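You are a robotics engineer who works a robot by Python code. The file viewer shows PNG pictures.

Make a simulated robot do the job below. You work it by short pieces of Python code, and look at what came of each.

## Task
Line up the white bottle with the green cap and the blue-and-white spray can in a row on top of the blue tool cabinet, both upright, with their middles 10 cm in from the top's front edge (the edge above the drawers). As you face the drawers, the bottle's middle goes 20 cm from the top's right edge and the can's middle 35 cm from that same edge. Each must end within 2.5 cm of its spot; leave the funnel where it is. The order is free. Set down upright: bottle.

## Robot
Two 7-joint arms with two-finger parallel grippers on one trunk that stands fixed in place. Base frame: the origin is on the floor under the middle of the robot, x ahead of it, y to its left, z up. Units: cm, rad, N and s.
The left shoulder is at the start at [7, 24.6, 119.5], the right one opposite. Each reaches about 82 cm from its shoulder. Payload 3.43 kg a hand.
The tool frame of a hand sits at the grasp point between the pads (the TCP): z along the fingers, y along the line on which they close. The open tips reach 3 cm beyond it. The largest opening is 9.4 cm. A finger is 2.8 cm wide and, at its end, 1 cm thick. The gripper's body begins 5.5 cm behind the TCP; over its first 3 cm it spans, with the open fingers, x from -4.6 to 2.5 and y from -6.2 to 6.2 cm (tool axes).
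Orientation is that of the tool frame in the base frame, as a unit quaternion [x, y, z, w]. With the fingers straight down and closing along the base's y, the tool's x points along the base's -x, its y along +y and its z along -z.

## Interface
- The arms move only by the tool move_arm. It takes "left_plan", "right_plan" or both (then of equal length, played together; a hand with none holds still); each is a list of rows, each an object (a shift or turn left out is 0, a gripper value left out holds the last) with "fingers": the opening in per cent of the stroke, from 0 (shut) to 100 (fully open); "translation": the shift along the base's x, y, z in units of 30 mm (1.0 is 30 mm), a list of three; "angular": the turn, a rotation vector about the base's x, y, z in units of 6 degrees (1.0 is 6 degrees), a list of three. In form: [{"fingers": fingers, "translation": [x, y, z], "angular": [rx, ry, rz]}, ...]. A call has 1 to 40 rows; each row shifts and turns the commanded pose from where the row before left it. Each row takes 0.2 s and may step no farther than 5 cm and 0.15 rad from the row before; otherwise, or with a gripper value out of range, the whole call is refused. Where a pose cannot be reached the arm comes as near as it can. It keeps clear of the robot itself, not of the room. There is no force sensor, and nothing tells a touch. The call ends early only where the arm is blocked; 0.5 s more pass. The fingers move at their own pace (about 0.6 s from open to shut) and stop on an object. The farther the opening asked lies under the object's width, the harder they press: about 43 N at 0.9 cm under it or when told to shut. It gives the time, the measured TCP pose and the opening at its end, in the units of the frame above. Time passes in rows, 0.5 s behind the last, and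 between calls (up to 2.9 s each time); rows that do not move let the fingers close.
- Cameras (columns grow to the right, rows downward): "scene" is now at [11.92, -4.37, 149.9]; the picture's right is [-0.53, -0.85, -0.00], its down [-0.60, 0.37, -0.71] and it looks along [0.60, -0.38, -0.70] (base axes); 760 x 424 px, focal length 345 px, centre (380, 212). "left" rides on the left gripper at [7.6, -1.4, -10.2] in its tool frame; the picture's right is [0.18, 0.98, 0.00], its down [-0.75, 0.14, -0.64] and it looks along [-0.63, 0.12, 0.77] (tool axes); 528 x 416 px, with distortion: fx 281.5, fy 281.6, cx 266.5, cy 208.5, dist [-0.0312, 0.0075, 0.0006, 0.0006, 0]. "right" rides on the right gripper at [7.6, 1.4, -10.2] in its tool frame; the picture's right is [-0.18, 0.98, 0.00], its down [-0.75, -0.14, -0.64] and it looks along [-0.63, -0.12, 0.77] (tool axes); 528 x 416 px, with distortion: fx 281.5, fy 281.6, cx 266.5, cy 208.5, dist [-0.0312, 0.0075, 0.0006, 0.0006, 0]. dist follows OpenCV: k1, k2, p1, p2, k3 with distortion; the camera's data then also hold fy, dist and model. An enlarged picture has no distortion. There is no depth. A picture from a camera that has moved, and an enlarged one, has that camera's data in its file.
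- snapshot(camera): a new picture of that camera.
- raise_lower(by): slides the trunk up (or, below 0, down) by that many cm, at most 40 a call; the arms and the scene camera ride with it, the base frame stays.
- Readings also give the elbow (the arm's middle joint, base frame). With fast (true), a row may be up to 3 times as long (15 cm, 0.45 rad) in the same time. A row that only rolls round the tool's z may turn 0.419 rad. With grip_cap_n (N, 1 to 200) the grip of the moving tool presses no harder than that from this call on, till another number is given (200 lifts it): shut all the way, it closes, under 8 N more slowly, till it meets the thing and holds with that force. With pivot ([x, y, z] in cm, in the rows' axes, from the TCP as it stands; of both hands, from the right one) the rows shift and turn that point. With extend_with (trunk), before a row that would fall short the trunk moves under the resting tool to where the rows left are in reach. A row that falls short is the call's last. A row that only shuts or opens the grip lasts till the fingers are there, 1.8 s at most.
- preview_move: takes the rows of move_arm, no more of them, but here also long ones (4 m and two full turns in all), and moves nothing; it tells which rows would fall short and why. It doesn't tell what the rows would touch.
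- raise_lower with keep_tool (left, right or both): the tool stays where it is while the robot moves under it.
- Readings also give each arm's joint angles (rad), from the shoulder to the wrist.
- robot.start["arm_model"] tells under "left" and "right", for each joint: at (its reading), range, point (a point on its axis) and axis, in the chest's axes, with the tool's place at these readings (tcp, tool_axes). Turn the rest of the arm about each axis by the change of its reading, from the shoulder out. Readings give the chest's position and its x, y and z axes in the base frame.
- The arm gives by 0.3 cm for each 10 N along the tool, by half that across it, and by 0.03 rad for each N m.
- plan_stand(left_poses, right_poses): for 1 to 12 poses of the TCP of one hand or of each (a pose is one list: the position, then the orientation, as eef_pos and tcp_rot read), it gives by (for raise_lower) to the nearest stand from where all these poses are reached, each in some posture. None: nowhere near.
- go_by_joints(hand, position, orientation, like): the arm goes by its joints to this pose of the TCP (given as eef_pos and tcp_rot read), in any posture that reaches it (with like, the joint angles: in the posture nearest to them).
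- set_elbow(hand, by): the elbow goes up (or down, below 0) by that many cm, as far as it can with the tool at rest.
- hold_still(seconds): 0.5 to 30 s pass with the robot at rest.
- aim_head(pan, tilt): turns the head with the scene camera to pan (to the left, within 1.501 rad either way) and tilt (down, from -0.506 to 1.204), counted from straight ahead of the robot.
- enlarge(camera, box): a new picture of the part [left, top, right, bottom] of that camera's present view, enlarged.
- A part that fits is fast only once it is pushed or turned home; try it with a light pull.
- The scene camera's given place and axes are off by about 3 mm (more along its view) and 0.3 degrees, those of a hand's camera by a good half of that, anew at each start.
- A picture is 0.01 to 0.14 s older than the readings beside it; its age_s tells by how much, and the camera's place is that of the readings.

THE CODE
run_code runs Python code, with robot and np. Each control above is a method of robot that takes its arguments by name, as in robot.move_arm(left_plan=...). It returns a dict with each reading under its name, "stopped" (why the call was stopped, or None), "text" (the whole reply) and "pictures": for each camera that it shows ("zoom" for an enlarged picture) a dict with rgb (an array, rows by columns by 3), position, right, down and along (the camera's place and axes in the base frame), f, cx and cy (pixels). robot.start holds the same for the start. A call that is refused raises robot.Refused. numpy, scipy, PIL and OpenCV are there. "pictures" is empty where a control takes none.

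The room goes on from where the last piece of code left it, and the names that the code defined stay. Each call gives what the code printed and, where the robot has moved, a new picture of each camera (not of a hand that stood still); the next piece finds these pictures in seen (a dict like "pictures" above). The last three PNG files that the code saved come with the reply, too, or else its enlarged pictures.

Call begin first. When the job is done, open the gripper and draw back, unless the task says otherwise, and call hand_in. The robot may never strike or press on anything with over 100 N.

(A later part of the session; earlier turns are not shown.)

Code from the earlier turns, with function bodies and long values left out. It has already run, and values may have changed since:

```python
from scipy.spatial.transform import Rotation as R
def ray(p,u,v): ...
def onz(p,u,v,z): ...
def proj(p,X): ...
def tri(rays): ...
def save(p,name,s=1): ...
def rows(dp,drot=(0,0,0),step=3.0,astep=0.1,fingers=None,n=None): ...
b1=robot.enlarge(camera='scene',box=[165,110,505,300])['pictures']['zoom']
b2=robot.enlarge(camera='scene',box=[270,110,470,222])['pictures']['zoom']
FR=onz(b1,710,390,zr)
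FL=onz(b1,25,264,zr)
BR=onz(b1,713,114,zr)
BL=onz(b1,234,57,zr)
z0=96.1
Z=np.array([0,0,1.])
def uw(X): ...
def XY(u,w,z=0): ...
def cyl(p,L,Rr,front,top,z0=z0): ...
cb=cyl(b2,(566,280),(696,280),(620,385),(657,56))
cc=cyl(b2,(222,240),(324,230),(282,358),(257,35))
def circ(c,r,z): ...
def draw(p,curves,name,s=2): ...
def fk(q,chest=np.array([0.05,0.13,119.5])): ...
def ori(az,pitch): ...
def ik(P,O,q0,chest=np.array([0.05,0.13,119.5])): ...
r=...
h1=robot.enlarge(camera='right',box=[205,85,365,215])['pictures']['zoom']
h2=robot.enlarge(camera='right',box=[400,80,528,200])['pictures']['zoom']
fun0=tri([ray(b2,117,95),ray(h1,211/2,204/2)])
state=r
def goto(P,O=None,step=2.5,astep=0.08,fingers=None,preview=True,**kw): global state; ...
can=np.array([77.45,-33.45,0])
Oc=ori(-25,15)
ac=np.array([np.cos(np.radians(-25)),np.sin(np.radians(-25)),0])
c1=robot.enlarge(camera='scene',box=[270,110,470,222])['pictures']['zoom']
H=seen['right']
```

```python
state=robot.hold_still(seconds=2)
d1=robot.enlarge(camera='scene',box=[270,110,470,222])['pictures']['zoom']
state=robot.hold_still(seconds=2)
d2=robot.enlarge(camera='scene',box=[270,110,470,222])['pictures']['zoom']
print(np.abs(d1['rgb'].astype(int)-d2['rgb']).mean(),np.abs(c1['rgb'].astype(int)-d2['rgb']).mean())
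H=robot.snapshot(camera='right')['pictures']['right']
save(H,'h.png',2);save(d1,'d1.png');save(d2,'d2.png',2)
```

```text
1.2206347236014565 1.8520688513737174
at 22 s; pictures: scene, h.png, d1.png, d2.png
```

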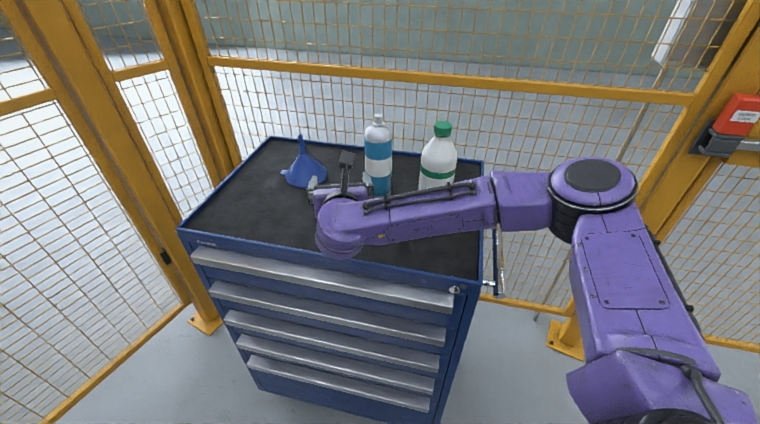

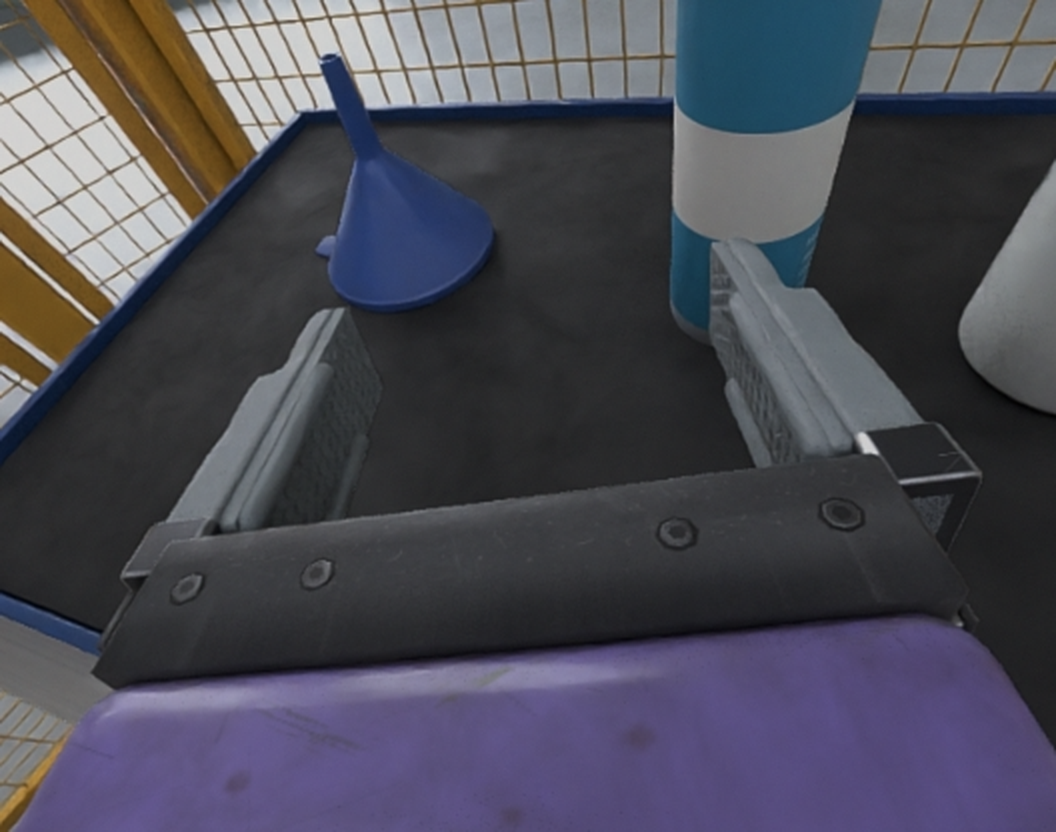

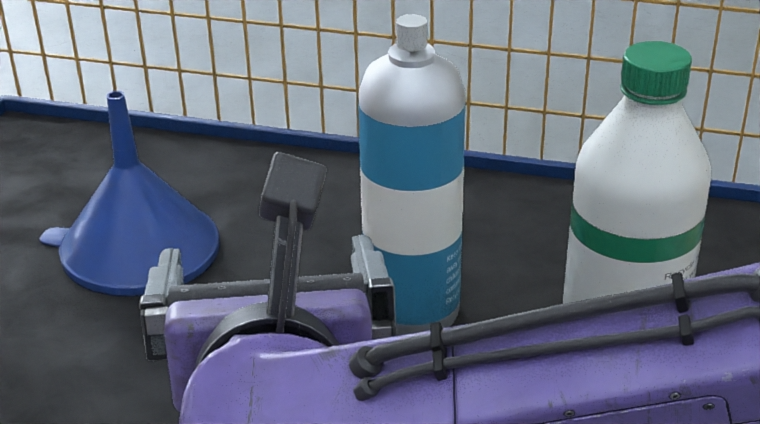

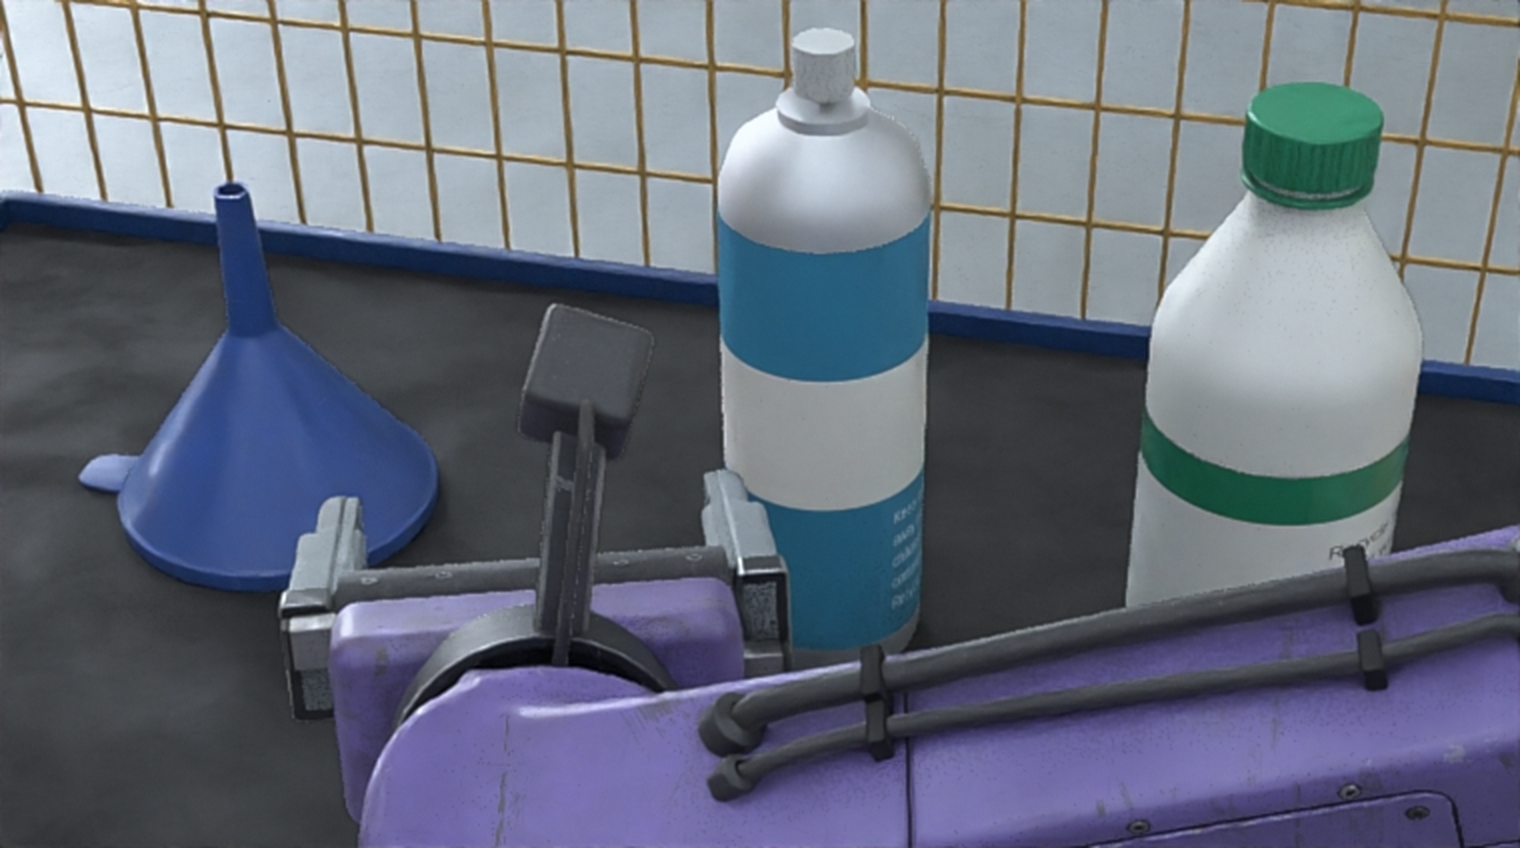

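```python
cn=onz(d2,411.5,21,z0+cc[2]);print(cn,uw(cn))
def axis_az(p,L,Rr):
    az=lambda uv:np.arctan2(*ray(p,*uv)[1][[1,0]])
    a1,a2=az(L),az(Rr);return (a1+a2)/2,abs(a1-a2)/2
am,h=axis_az(H,(673/2,120/2),(851/2,120/2));o=H['position']
print('by width',o[:2]+3.25/np.sin(h)*np.array([np.cos(am),np.sin(am)]))
am2,h2_=axis_az(d2,(721/2,340/2),(927/2,340/2));o2=d2['position']
X,_=tri([(np.r_[o[:2],0],np.array([np.cos(am),np.sin(am),0])),(np.r_[o2[:2],0],np.array([np.cos(am2),np.sin(am2),0]))]);print(X)
can=np.array([cn[0],cn[1],0]);print('to bottle',np.linalg.norm((can-cb[0])[:2]))
azc=-32;Oc=ori(azc,15);ac=np.array([np.cos(np.radians(azc)),np.sin(np.radians(azc)),0])
goto(can-12*ac+Z*107.5,Oc)
H=robot.snapshot(camera='right')['pictures']['right']
draw(H,[circ(can,3.25,z0+h) for h in (0,5,10,15)]+[circ(cb[0],cb[1],z0),np.array([FL,BL,BR])],'o2.png')
```

```text
[ 74.38 -41.99 117.44] [26.75 25.27]
by width [ 74.19 -41.82]
[ 74.33 -41.96   0.  ]
to bottle 14.576950589062747
stopped None pos [64.28, -35.48, 107.47] uw [24.23 13.52] err [ 0.08  0.15 -0.03] rot err [0.27 0.05 0.09] gap 9.38 elbow [24.77, -46.94, 122.6] q [1.813, 0.983, 1.08, 1.855, -0.216, 1.581, 1.363]
at 23 s; pictures: scene, right, o2.png
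```

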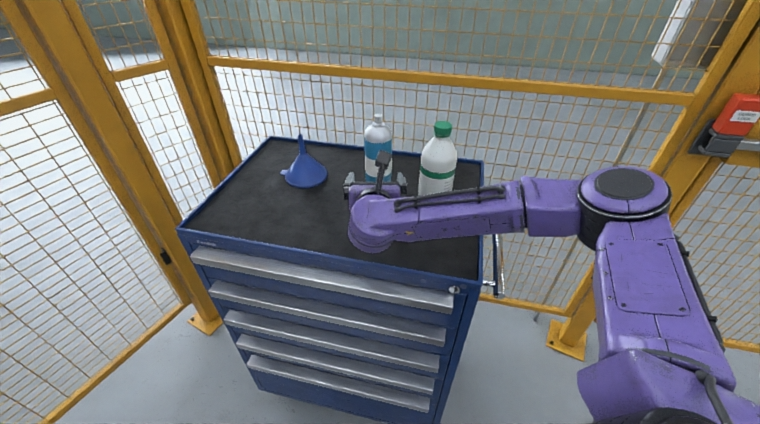

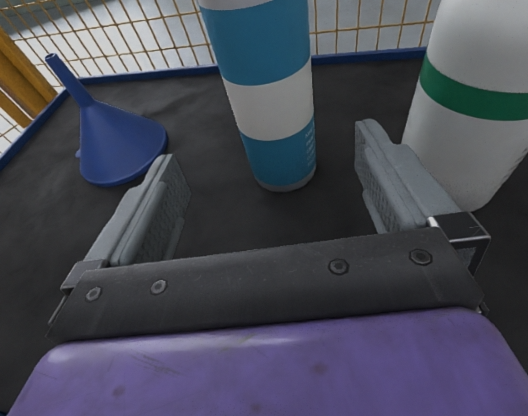

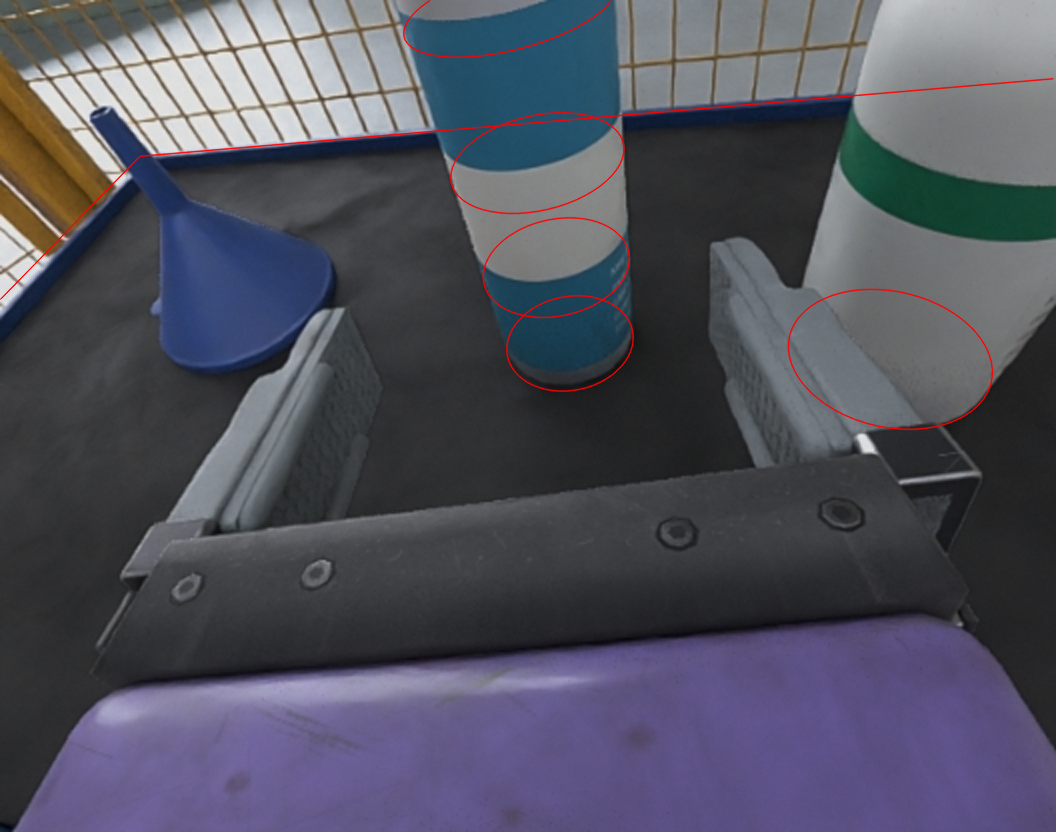

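```python
goto(can-6.5*ac+Z*107.5,Oc,step=2)
H=robot.snapshot(camera='right')['pictures']['right']
draw(H,[circ(can,3.25,z0+h) for h in (0,5,10,15)],'o1.png')
```

```text
stopped None pos [68.84, -38.66, 107.55] uw [25.2  18.99] err [-0.03 -0.11  0.05] rot err [-0.47 -0.27  0.35] gap 9.38 elbow [26.36, -46.3, 122.24] q [1.77, 0.935, 1.122, 1.641, -0.119, 1.384, 1.395]
at 24 s; pictures: scene, right, o1.png
```

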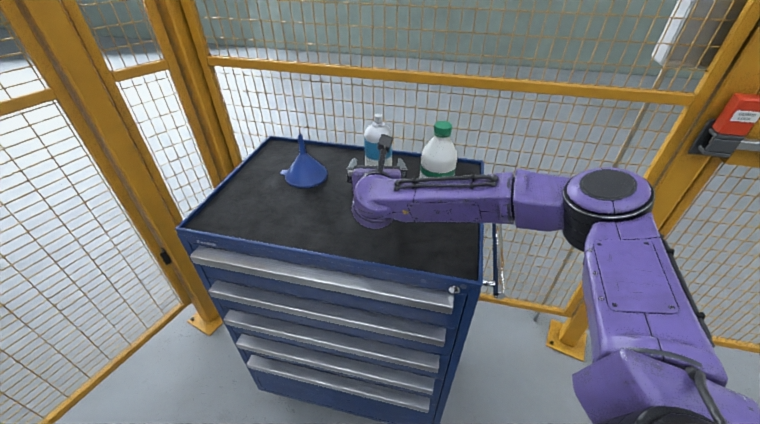

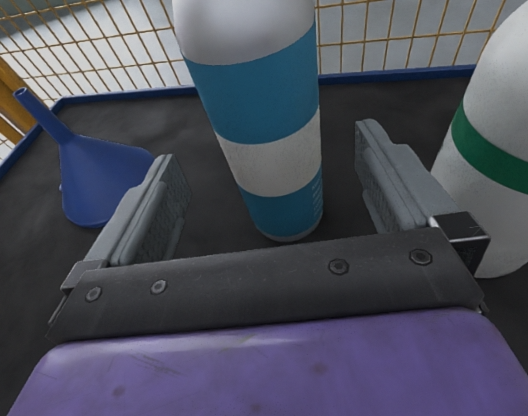

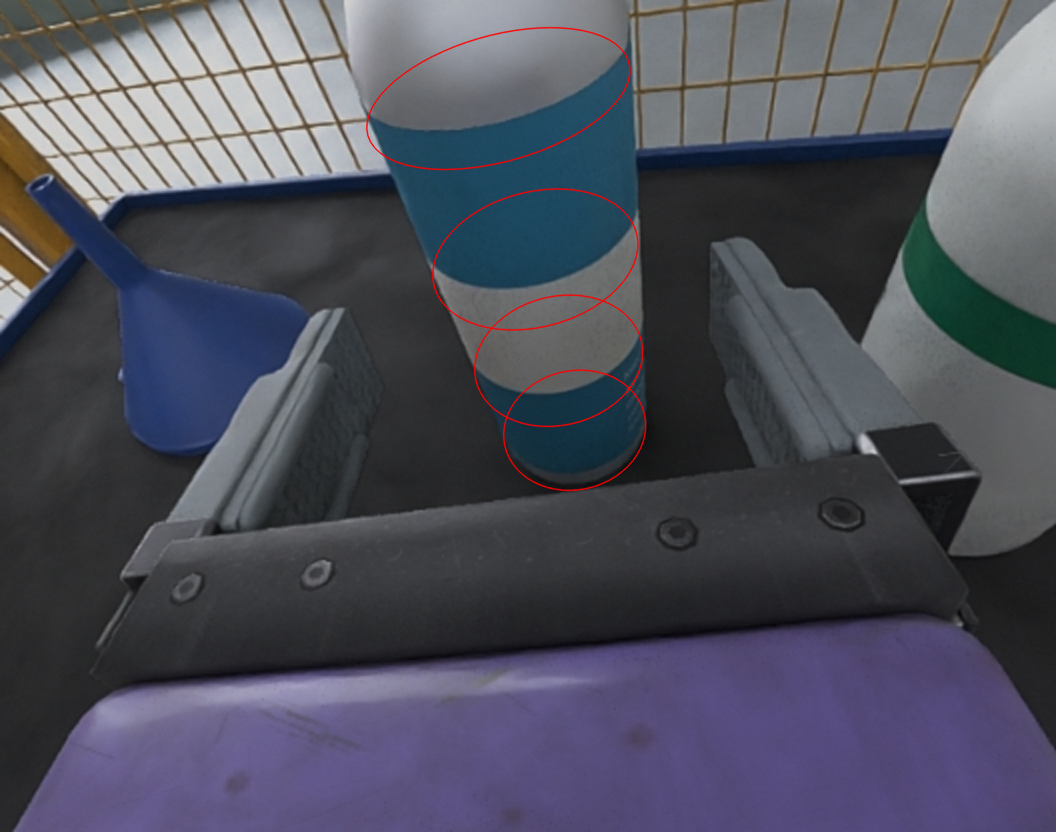

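```python
goto(can-0.1*ac+Z*107.5,Oc,step=1.5)
H=robot.snapshot(camera='right')['pictures']['right']
draw(H,[circ(can,3.25,z0+h) for h in (0,5,10,15)],'o1.png')
```

```text
stopped None pos [74.35, -41.96, 107.52] uw [26.75 25.23] err [ 0.05 -0.02  0.02] rot err [ 0.06  0.03 -0.23] gap 9.38 elbow [28.45, -43.98, 121.1] q [1.702, 0.831, 1.164, 1.337, -0.019, 1.148, 1.421]
at 26 s; pictures: scene, right, o1.png
```

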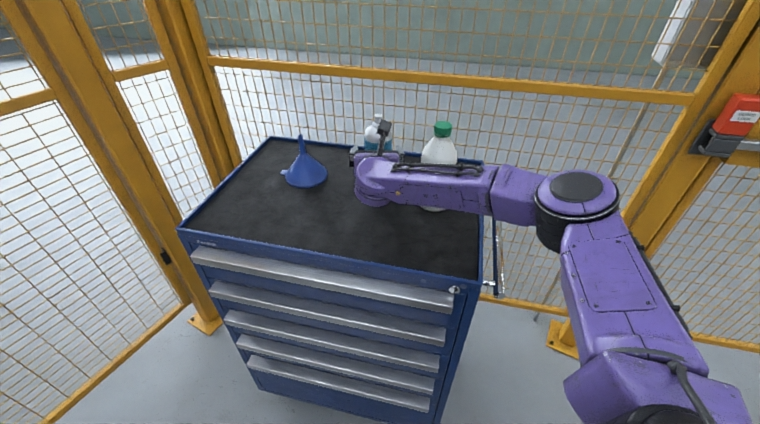

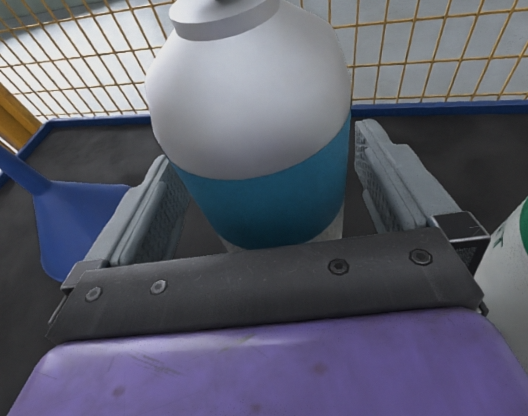

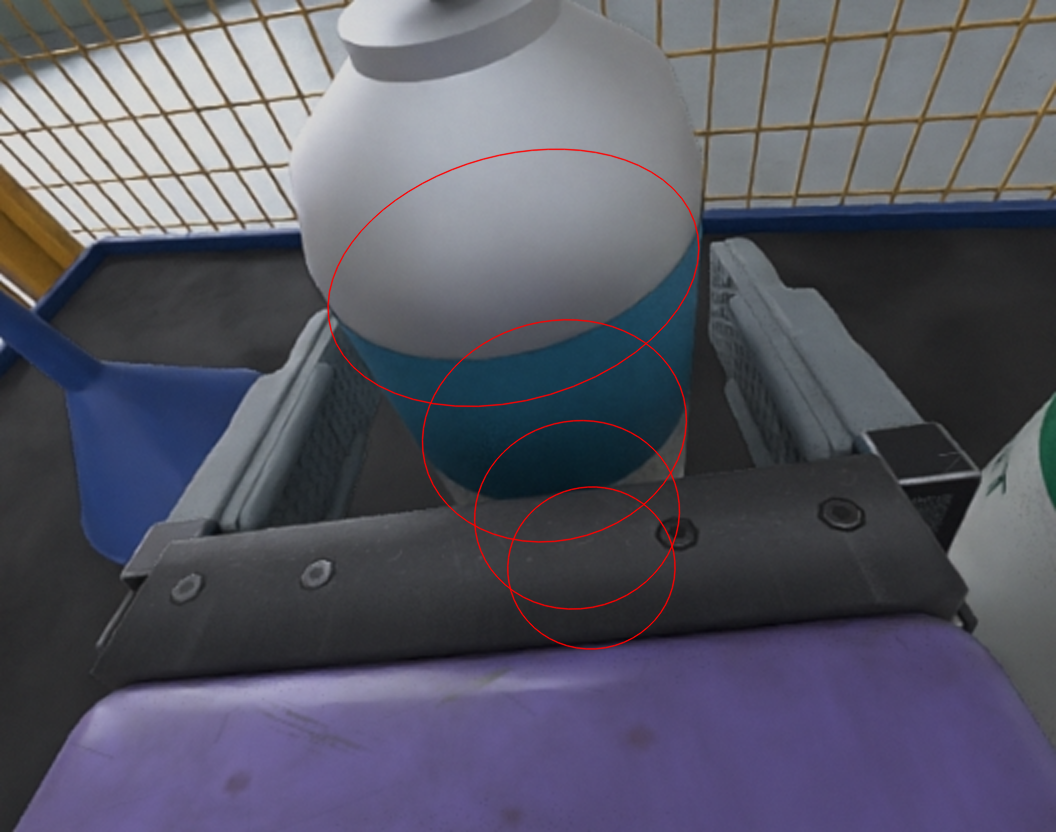

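```python
state=robot.move_arm(right_plan=[{'fingers':0},{},{}],grip_cap_n=25)
print(state['stopped'],state['right_finger_gap'],state['right_eef_pos'],state['right_tcp_rot'])
G=state['pictures'].get('right');
if G is not None: save(G,'g.png')
Pg=np.array(state['right_eef_pos'])
if 6.0<state['right_finger_gap']<6.9:
    goto(Pg+3*Z,Oc,step=1)
```

```text
None 6.85 [74.22, -41.89, 107.51] [0.763, -0.217, 0.585, 0.168]
stopped None pos [74.23, -41.89, 110.48] uw [26.71 25.09] err [ 0.01  0.   -0.03] rot err [-0.01  0.22 -0.44] gap 6.85 elbow [27.84, -44.8, 121.87] q [1.759, 0.85, 1.182, 1.365, 0.03, 1.168, 1.342]
at 30 s; pictures: scene, right
```

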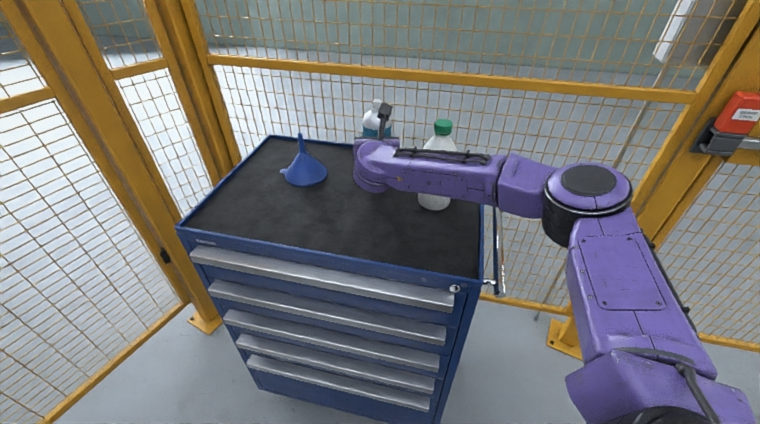

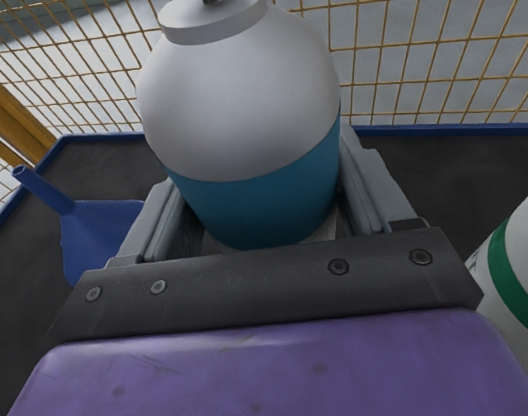

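```python
Hg=seen['right']
Tc=XY(35,10)-0.2*ac
goto(Tc+Z*110.5,Oc,step=1.5)
e1=robot.enlarge(camera='scene',box=[220,110,500,290])['pictures']['zoom']
draw(e1,[circ(XY(35,10),3.3,z0+3+h) for h in (0,5,10,15)]+[circ(XY(35,10),0.9,z0+3+21.3),np.array([FL,FR,BR])],'o1.png')
```

```text
stopped None pos [69.15, -25.27, 110.55] uw [34.9   9.76] err [-0.07 -0.01  0.05] rot err [-0.02  0.2   0.15] gap 6.85 elbow [31.54, -39.38, 124.92] q [1.854, 0.614, 1.105, 1.614, -0.061, 1.682, 1.333]
at 33 s; pictures: scene, right, o1.png
```

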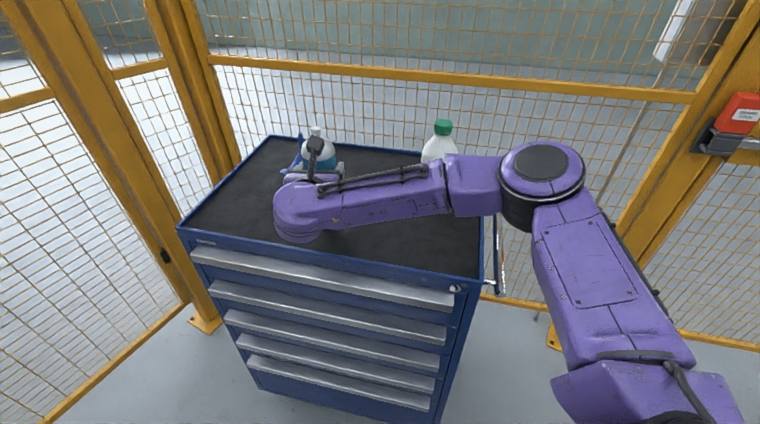

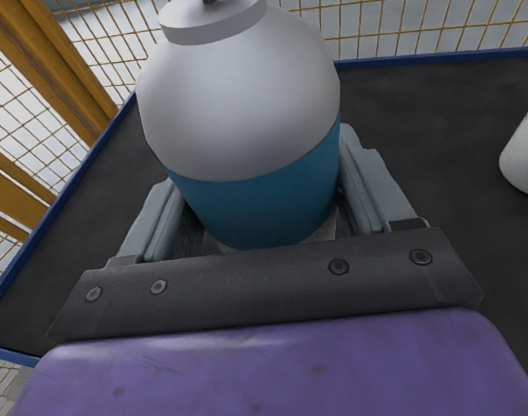

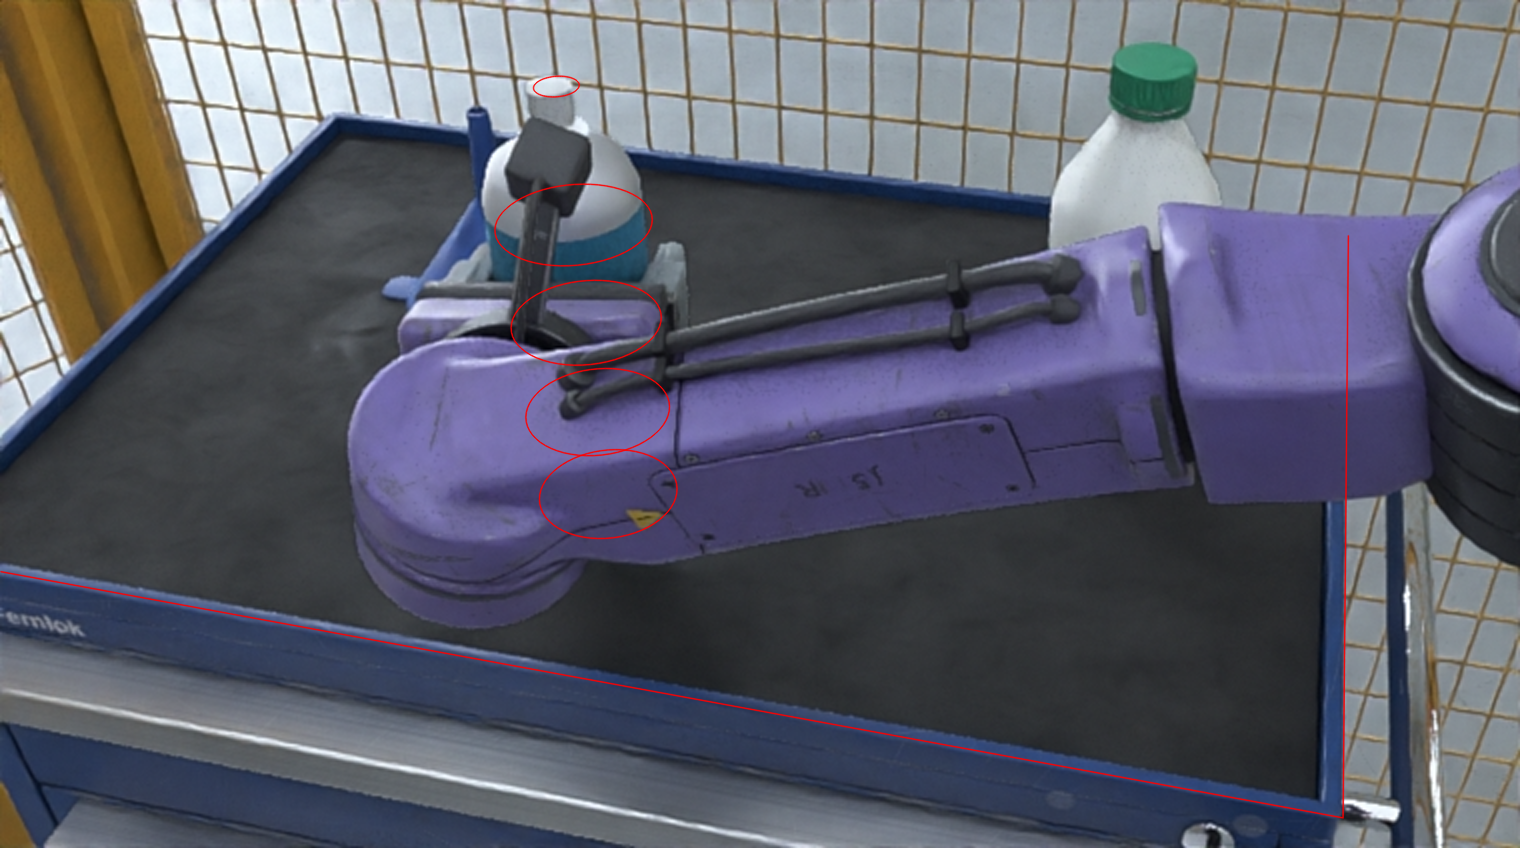

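```python
Tc=XY(35,10.2)-0.2*ac
goto(Tc+Z*108.2,Oc,step=0.8)
goto(Tc+Z*107.4,Oc,step=0.3)
Hd=robot.snapshot(camera='right')['pictures']['right'];save(Hd,'hd.png')
state=robot.move_arm(right_plan=[{'fingers':76},{'fingers':80},{'fingers':88},{'fingers':100},{}])
print(state['right_finger_gap'],state['right_eef_pos'])
```

```text
stopped None pos [69.42, -25.37, 108.18] uw [35.02 10.02] err [ 0.06  0.03 -0.02] rot err [ 0.2 -0.2  0.1] gap 6.85 elbow [32.03, -38.8, 123.79] q [1.812, 0.597, 1.089, 1.588, -0.082, 1.669, 1.37]
stopped None pos [69.32, -25.5, 107.48] uw [34.86 10.05] err [-0.04 -0.1   0.08] rot err [-0.13  0.07  0.24] gap 6.85 elbow [32.14, -38.71, 123.43] q [1.801, 0.599, 1.086, 1.59, -0.094, 1.667, 1.389]
9.37 [69.28, -25.31, 107.41]
at 38 s; pictures: scene, right, hd.png
```

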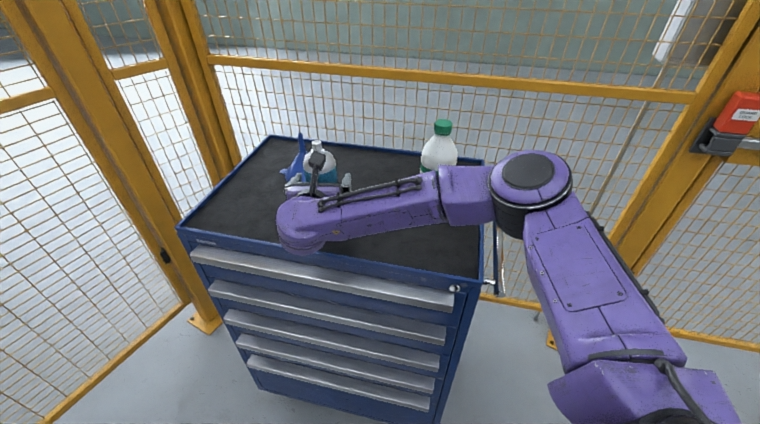

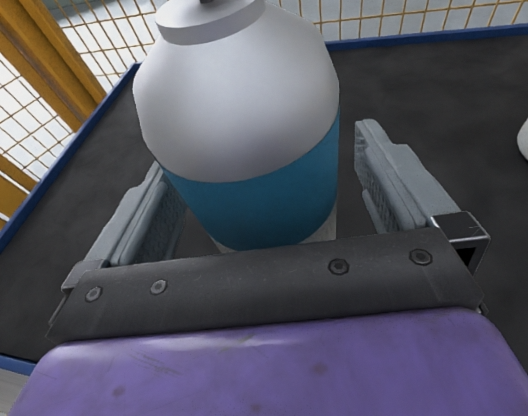

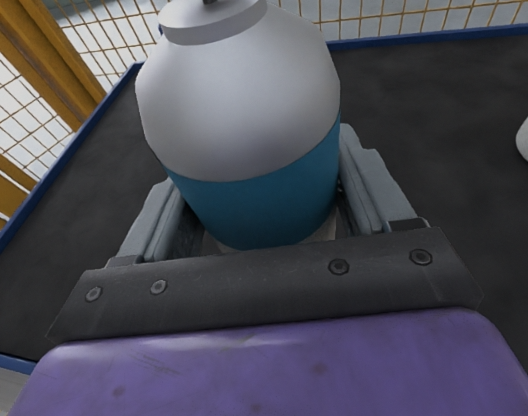

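```python
Pd=np.array([69.32,-25.5,107.48])
am,h=axis_az(Hd,(153,150),(341,110));o=Hd['position']
Yc=np.array([-ac[1],ac[0],0])
for rr in (3.25,3.3,3.45):
    c=np.r_[o[:2]+rr/np.sin(h)*np.array([np.cos(am),np.sin(am)]),0];print(rr,(c-Pd)@ac,(c-Pd)@Yc)
goto(Tc-11*ac+Z*108,Oc,step=1.5)
H=robot.snapshot(camera='right')['pictures']['right']
draw(H,[circ(XY(35,10.2),3.3,z0+h) for h in (0,5,10,15)]+[circ(cb[0],cb[1],z0)],'o1.png')
```

```text
3.25 0.4430190286898147 0.24622654898141058
3.3 0.5713447755430319 0.2680721203110979
3.45 0.9563220161026589 0.33360883430014476
stopped None pos [59.92, -19.82, 108.01] uw [32.25 -0.62] err [-0.11 -0.25  0.01] rot err [-0.29 -0.2  -0.44] gap 9.37 elbow [31.55, -37.9, 126.27] q [1.929, 0.569, 1.016, 1.93, -0.164, 2.026, 1.368]
at 40 s; pictures: scene, right, o1.png
```

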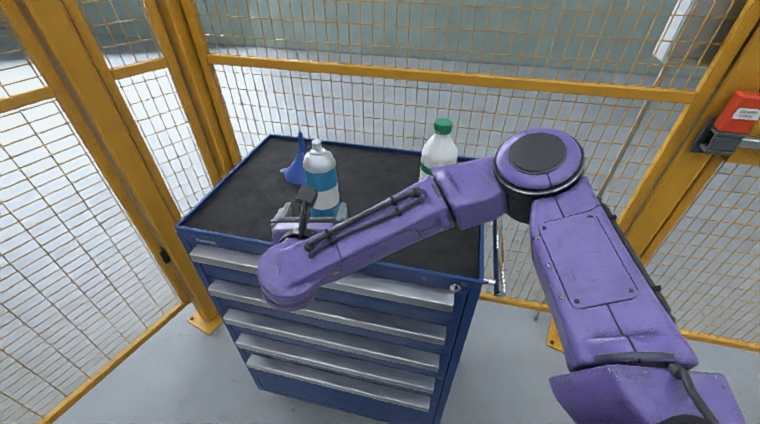

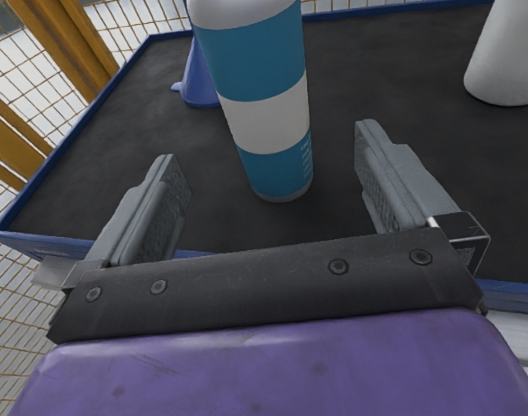

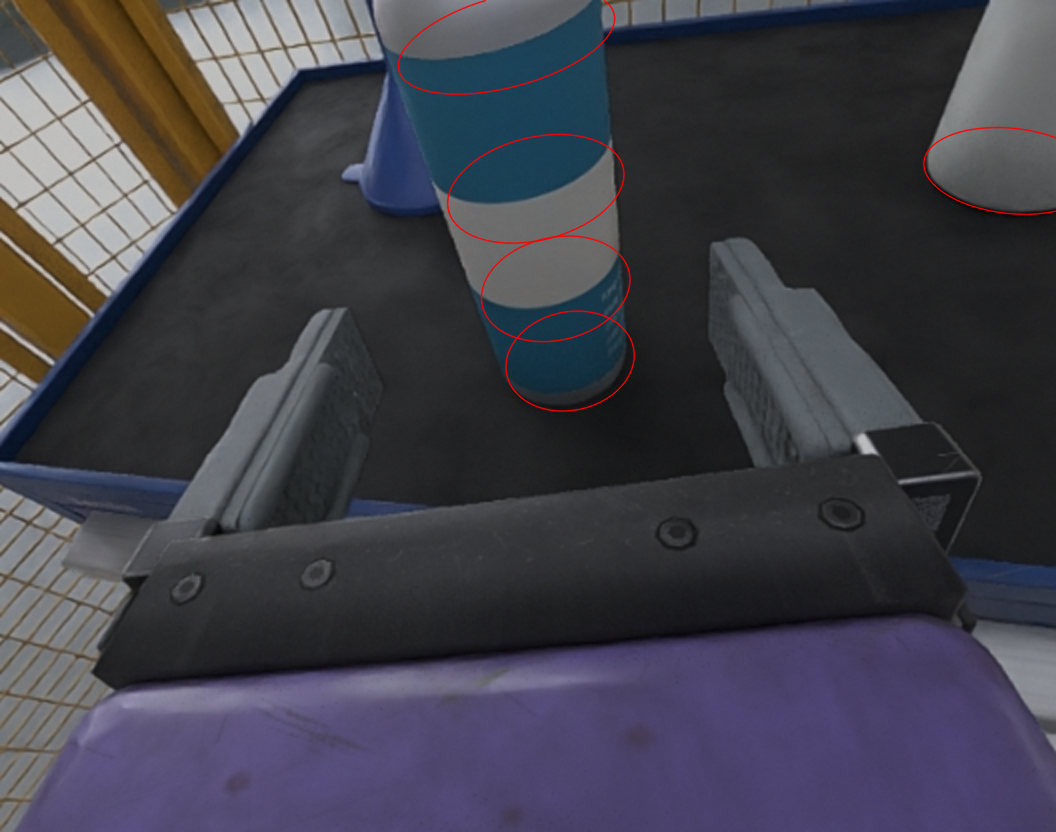

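```python
bot=np.array([63.7,-51.9,0]);azb=-38;Ob=ori(azb,12);ab=np.array([np.cos(np.radians(azb)),np.sin(np.radians(azb)),0]);Yb=np.array([-ab[1],ab[0],0])
goto(XY(18,0,109),ori(-36,13),step=2.5)
goto(bot-13*ab+Z*106.3,Ob,step=2)
state=robot.hold_still(seconds=2)
H=robot.snapshot(camera='right')['pictures']['right']
draw(H,[circ(bot,cb[1],z0+h) for h in (0,5,10,13)],'o1.png')
```

```text
stopped None pos [50.54, -30.1, 109.04] uw [18.34 -0.01] err [0.23 0.25 0.04] rot err [-0.04  0.03 -0.  ] gap 9.37 elbow [23.74, -46.81, 128.32] q [2.18, 0.935, 0.728, 2.356, -0.377, 2.169, 1.356]
stopped None pos [53.33, -43.91, 106.3] uw [10.53 11.71] err [-0.13 -0.01  0.  ] rot err [ 0.24 -0.37  0.14] gap 9.37 elbow [14.8, -52.51, 122.02] q [2.21, 1.356, 0.595, 2.194, -0.445, 1.672, 1.388]
at 46 s; pictures: scene, right, o1.png
```

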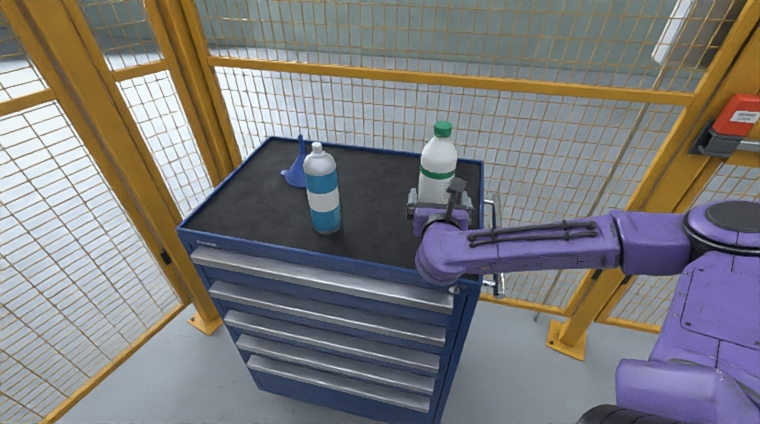

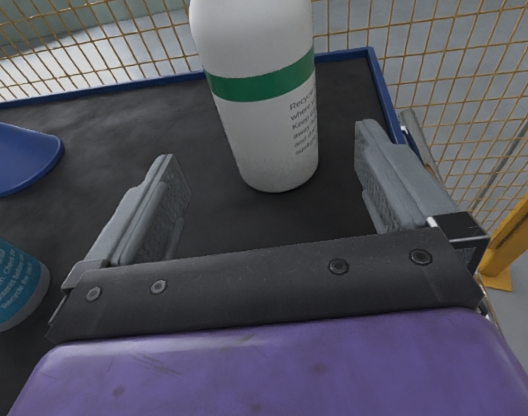

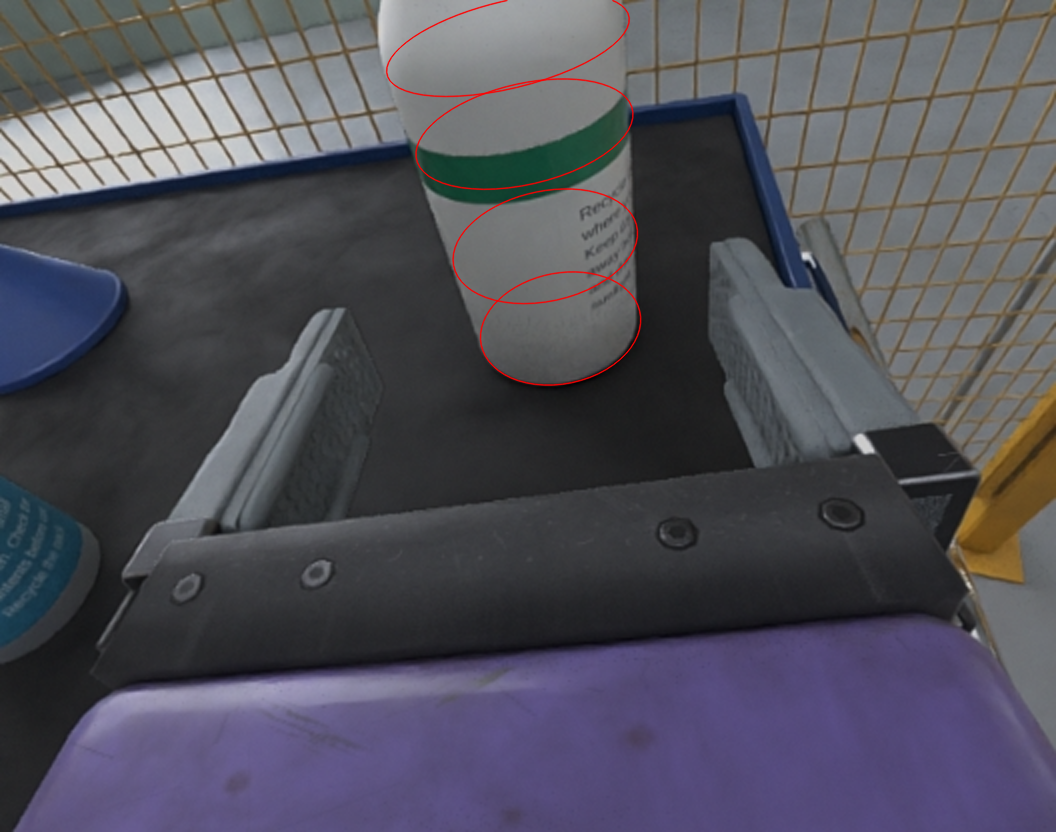

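```python
am,h=axis_az(H,(409/2,140/2),(630/2,140/2));o=H['position']
c=np.r_[o[:2]+4.1/np.sin(h)*np.array([np.cos(am),np.sin(am)]),0];print(c,(c-bot)@ab,(c-bot)@Yb)
goto(bot-7*ab+Z*106.3,Ob,step=1.5)
H=robot.snapshot(camera='right')['pictures']['right']
save(H,'h.png',2)
draw(H,[circ(bot,cb[1],z0+h) for h in (0,5,10,13)],'o1.png')
```

```text
[ 63.96 -52.01   0.  ] 0.26938088760953627 0.07193765918669756
stopped None pos [58.21, -47.48, 106.21] uw [11.45 17.69] err [ 0.03  0.11 -0.09] rot err [0.26 0.4  0.24] gap 9.37 elbow [17.16, -51.65, 123.33] q [2.154, 1.269, 0.637, 1.979, -0.33, 1.471, 1.51]
at 47 s; pictures: scene, right, h.png, o1.png
```

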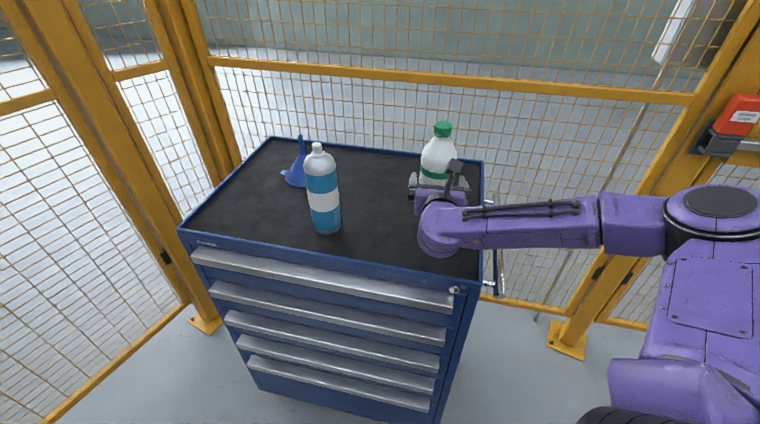

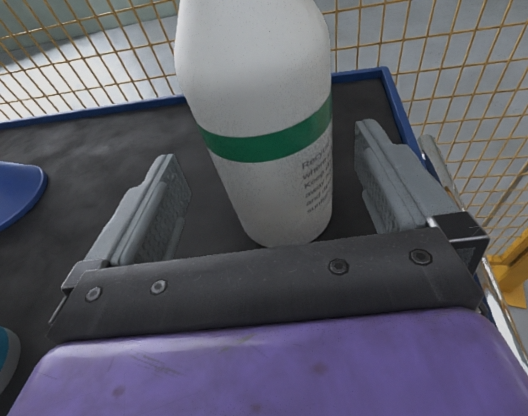

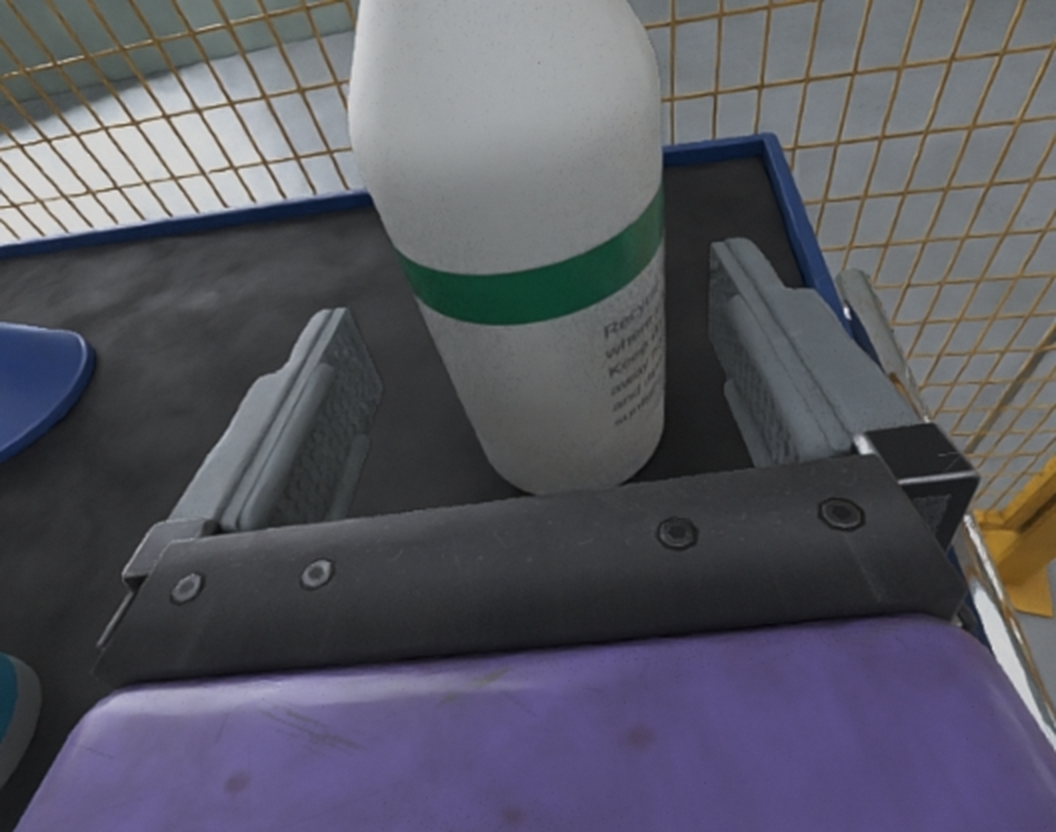

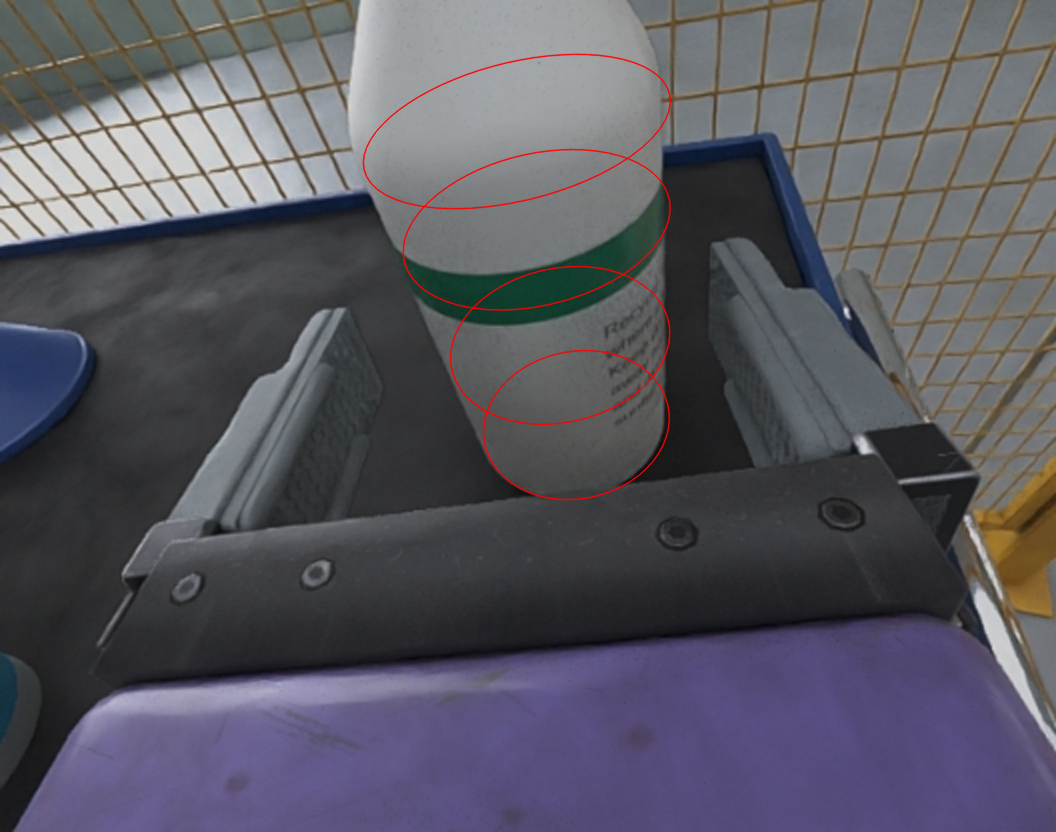

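```python
bot2=bot-0.1*Yb
goto(bot2-3.5*ab+Z*106.3,Ob,step=1.0)
H=robot.snapshot(camera='right')['pictures']['right'];draw(H,[circ(bot,cb[1],z0+h) for h in (0,5,10,13)],'o1.png')
goto(bot2-0.3*ab+Z*106.3,Ob,step=0.8)
H=robot.snapshot(camera='right')['pictures']['right'];draw(H,[circ(bot,cb[1],z0+h) for h in (0,5,10,13)],'o2.png')
```

```text
stopped None pos [60.82, -49.9, 106.28] uw [11.57 21.25] err [-0.06 -0.08 -0.02] rot err [-0.43  0.21  0.08] gap 9.37 elbow [17.75, -50.9, 123.8] q [2.119, 1.223, 0.665, 1.843, -0.25, 1.34, 1.564]
stopped None pos [63.48, -51.93, 106.37] uw [12.01 24.56] err [ 0.08 -0.14  0.07] rot err [-0.05 -0.08 -0.33] gap 9.37 elbow [19.9, -50.55, 123.94] q [2.073, 1.164, 0.689, 1.707, -0.19, 1.225, 1.611]
at 50 s; pictures: scene, right, o1.png, o2.png
```

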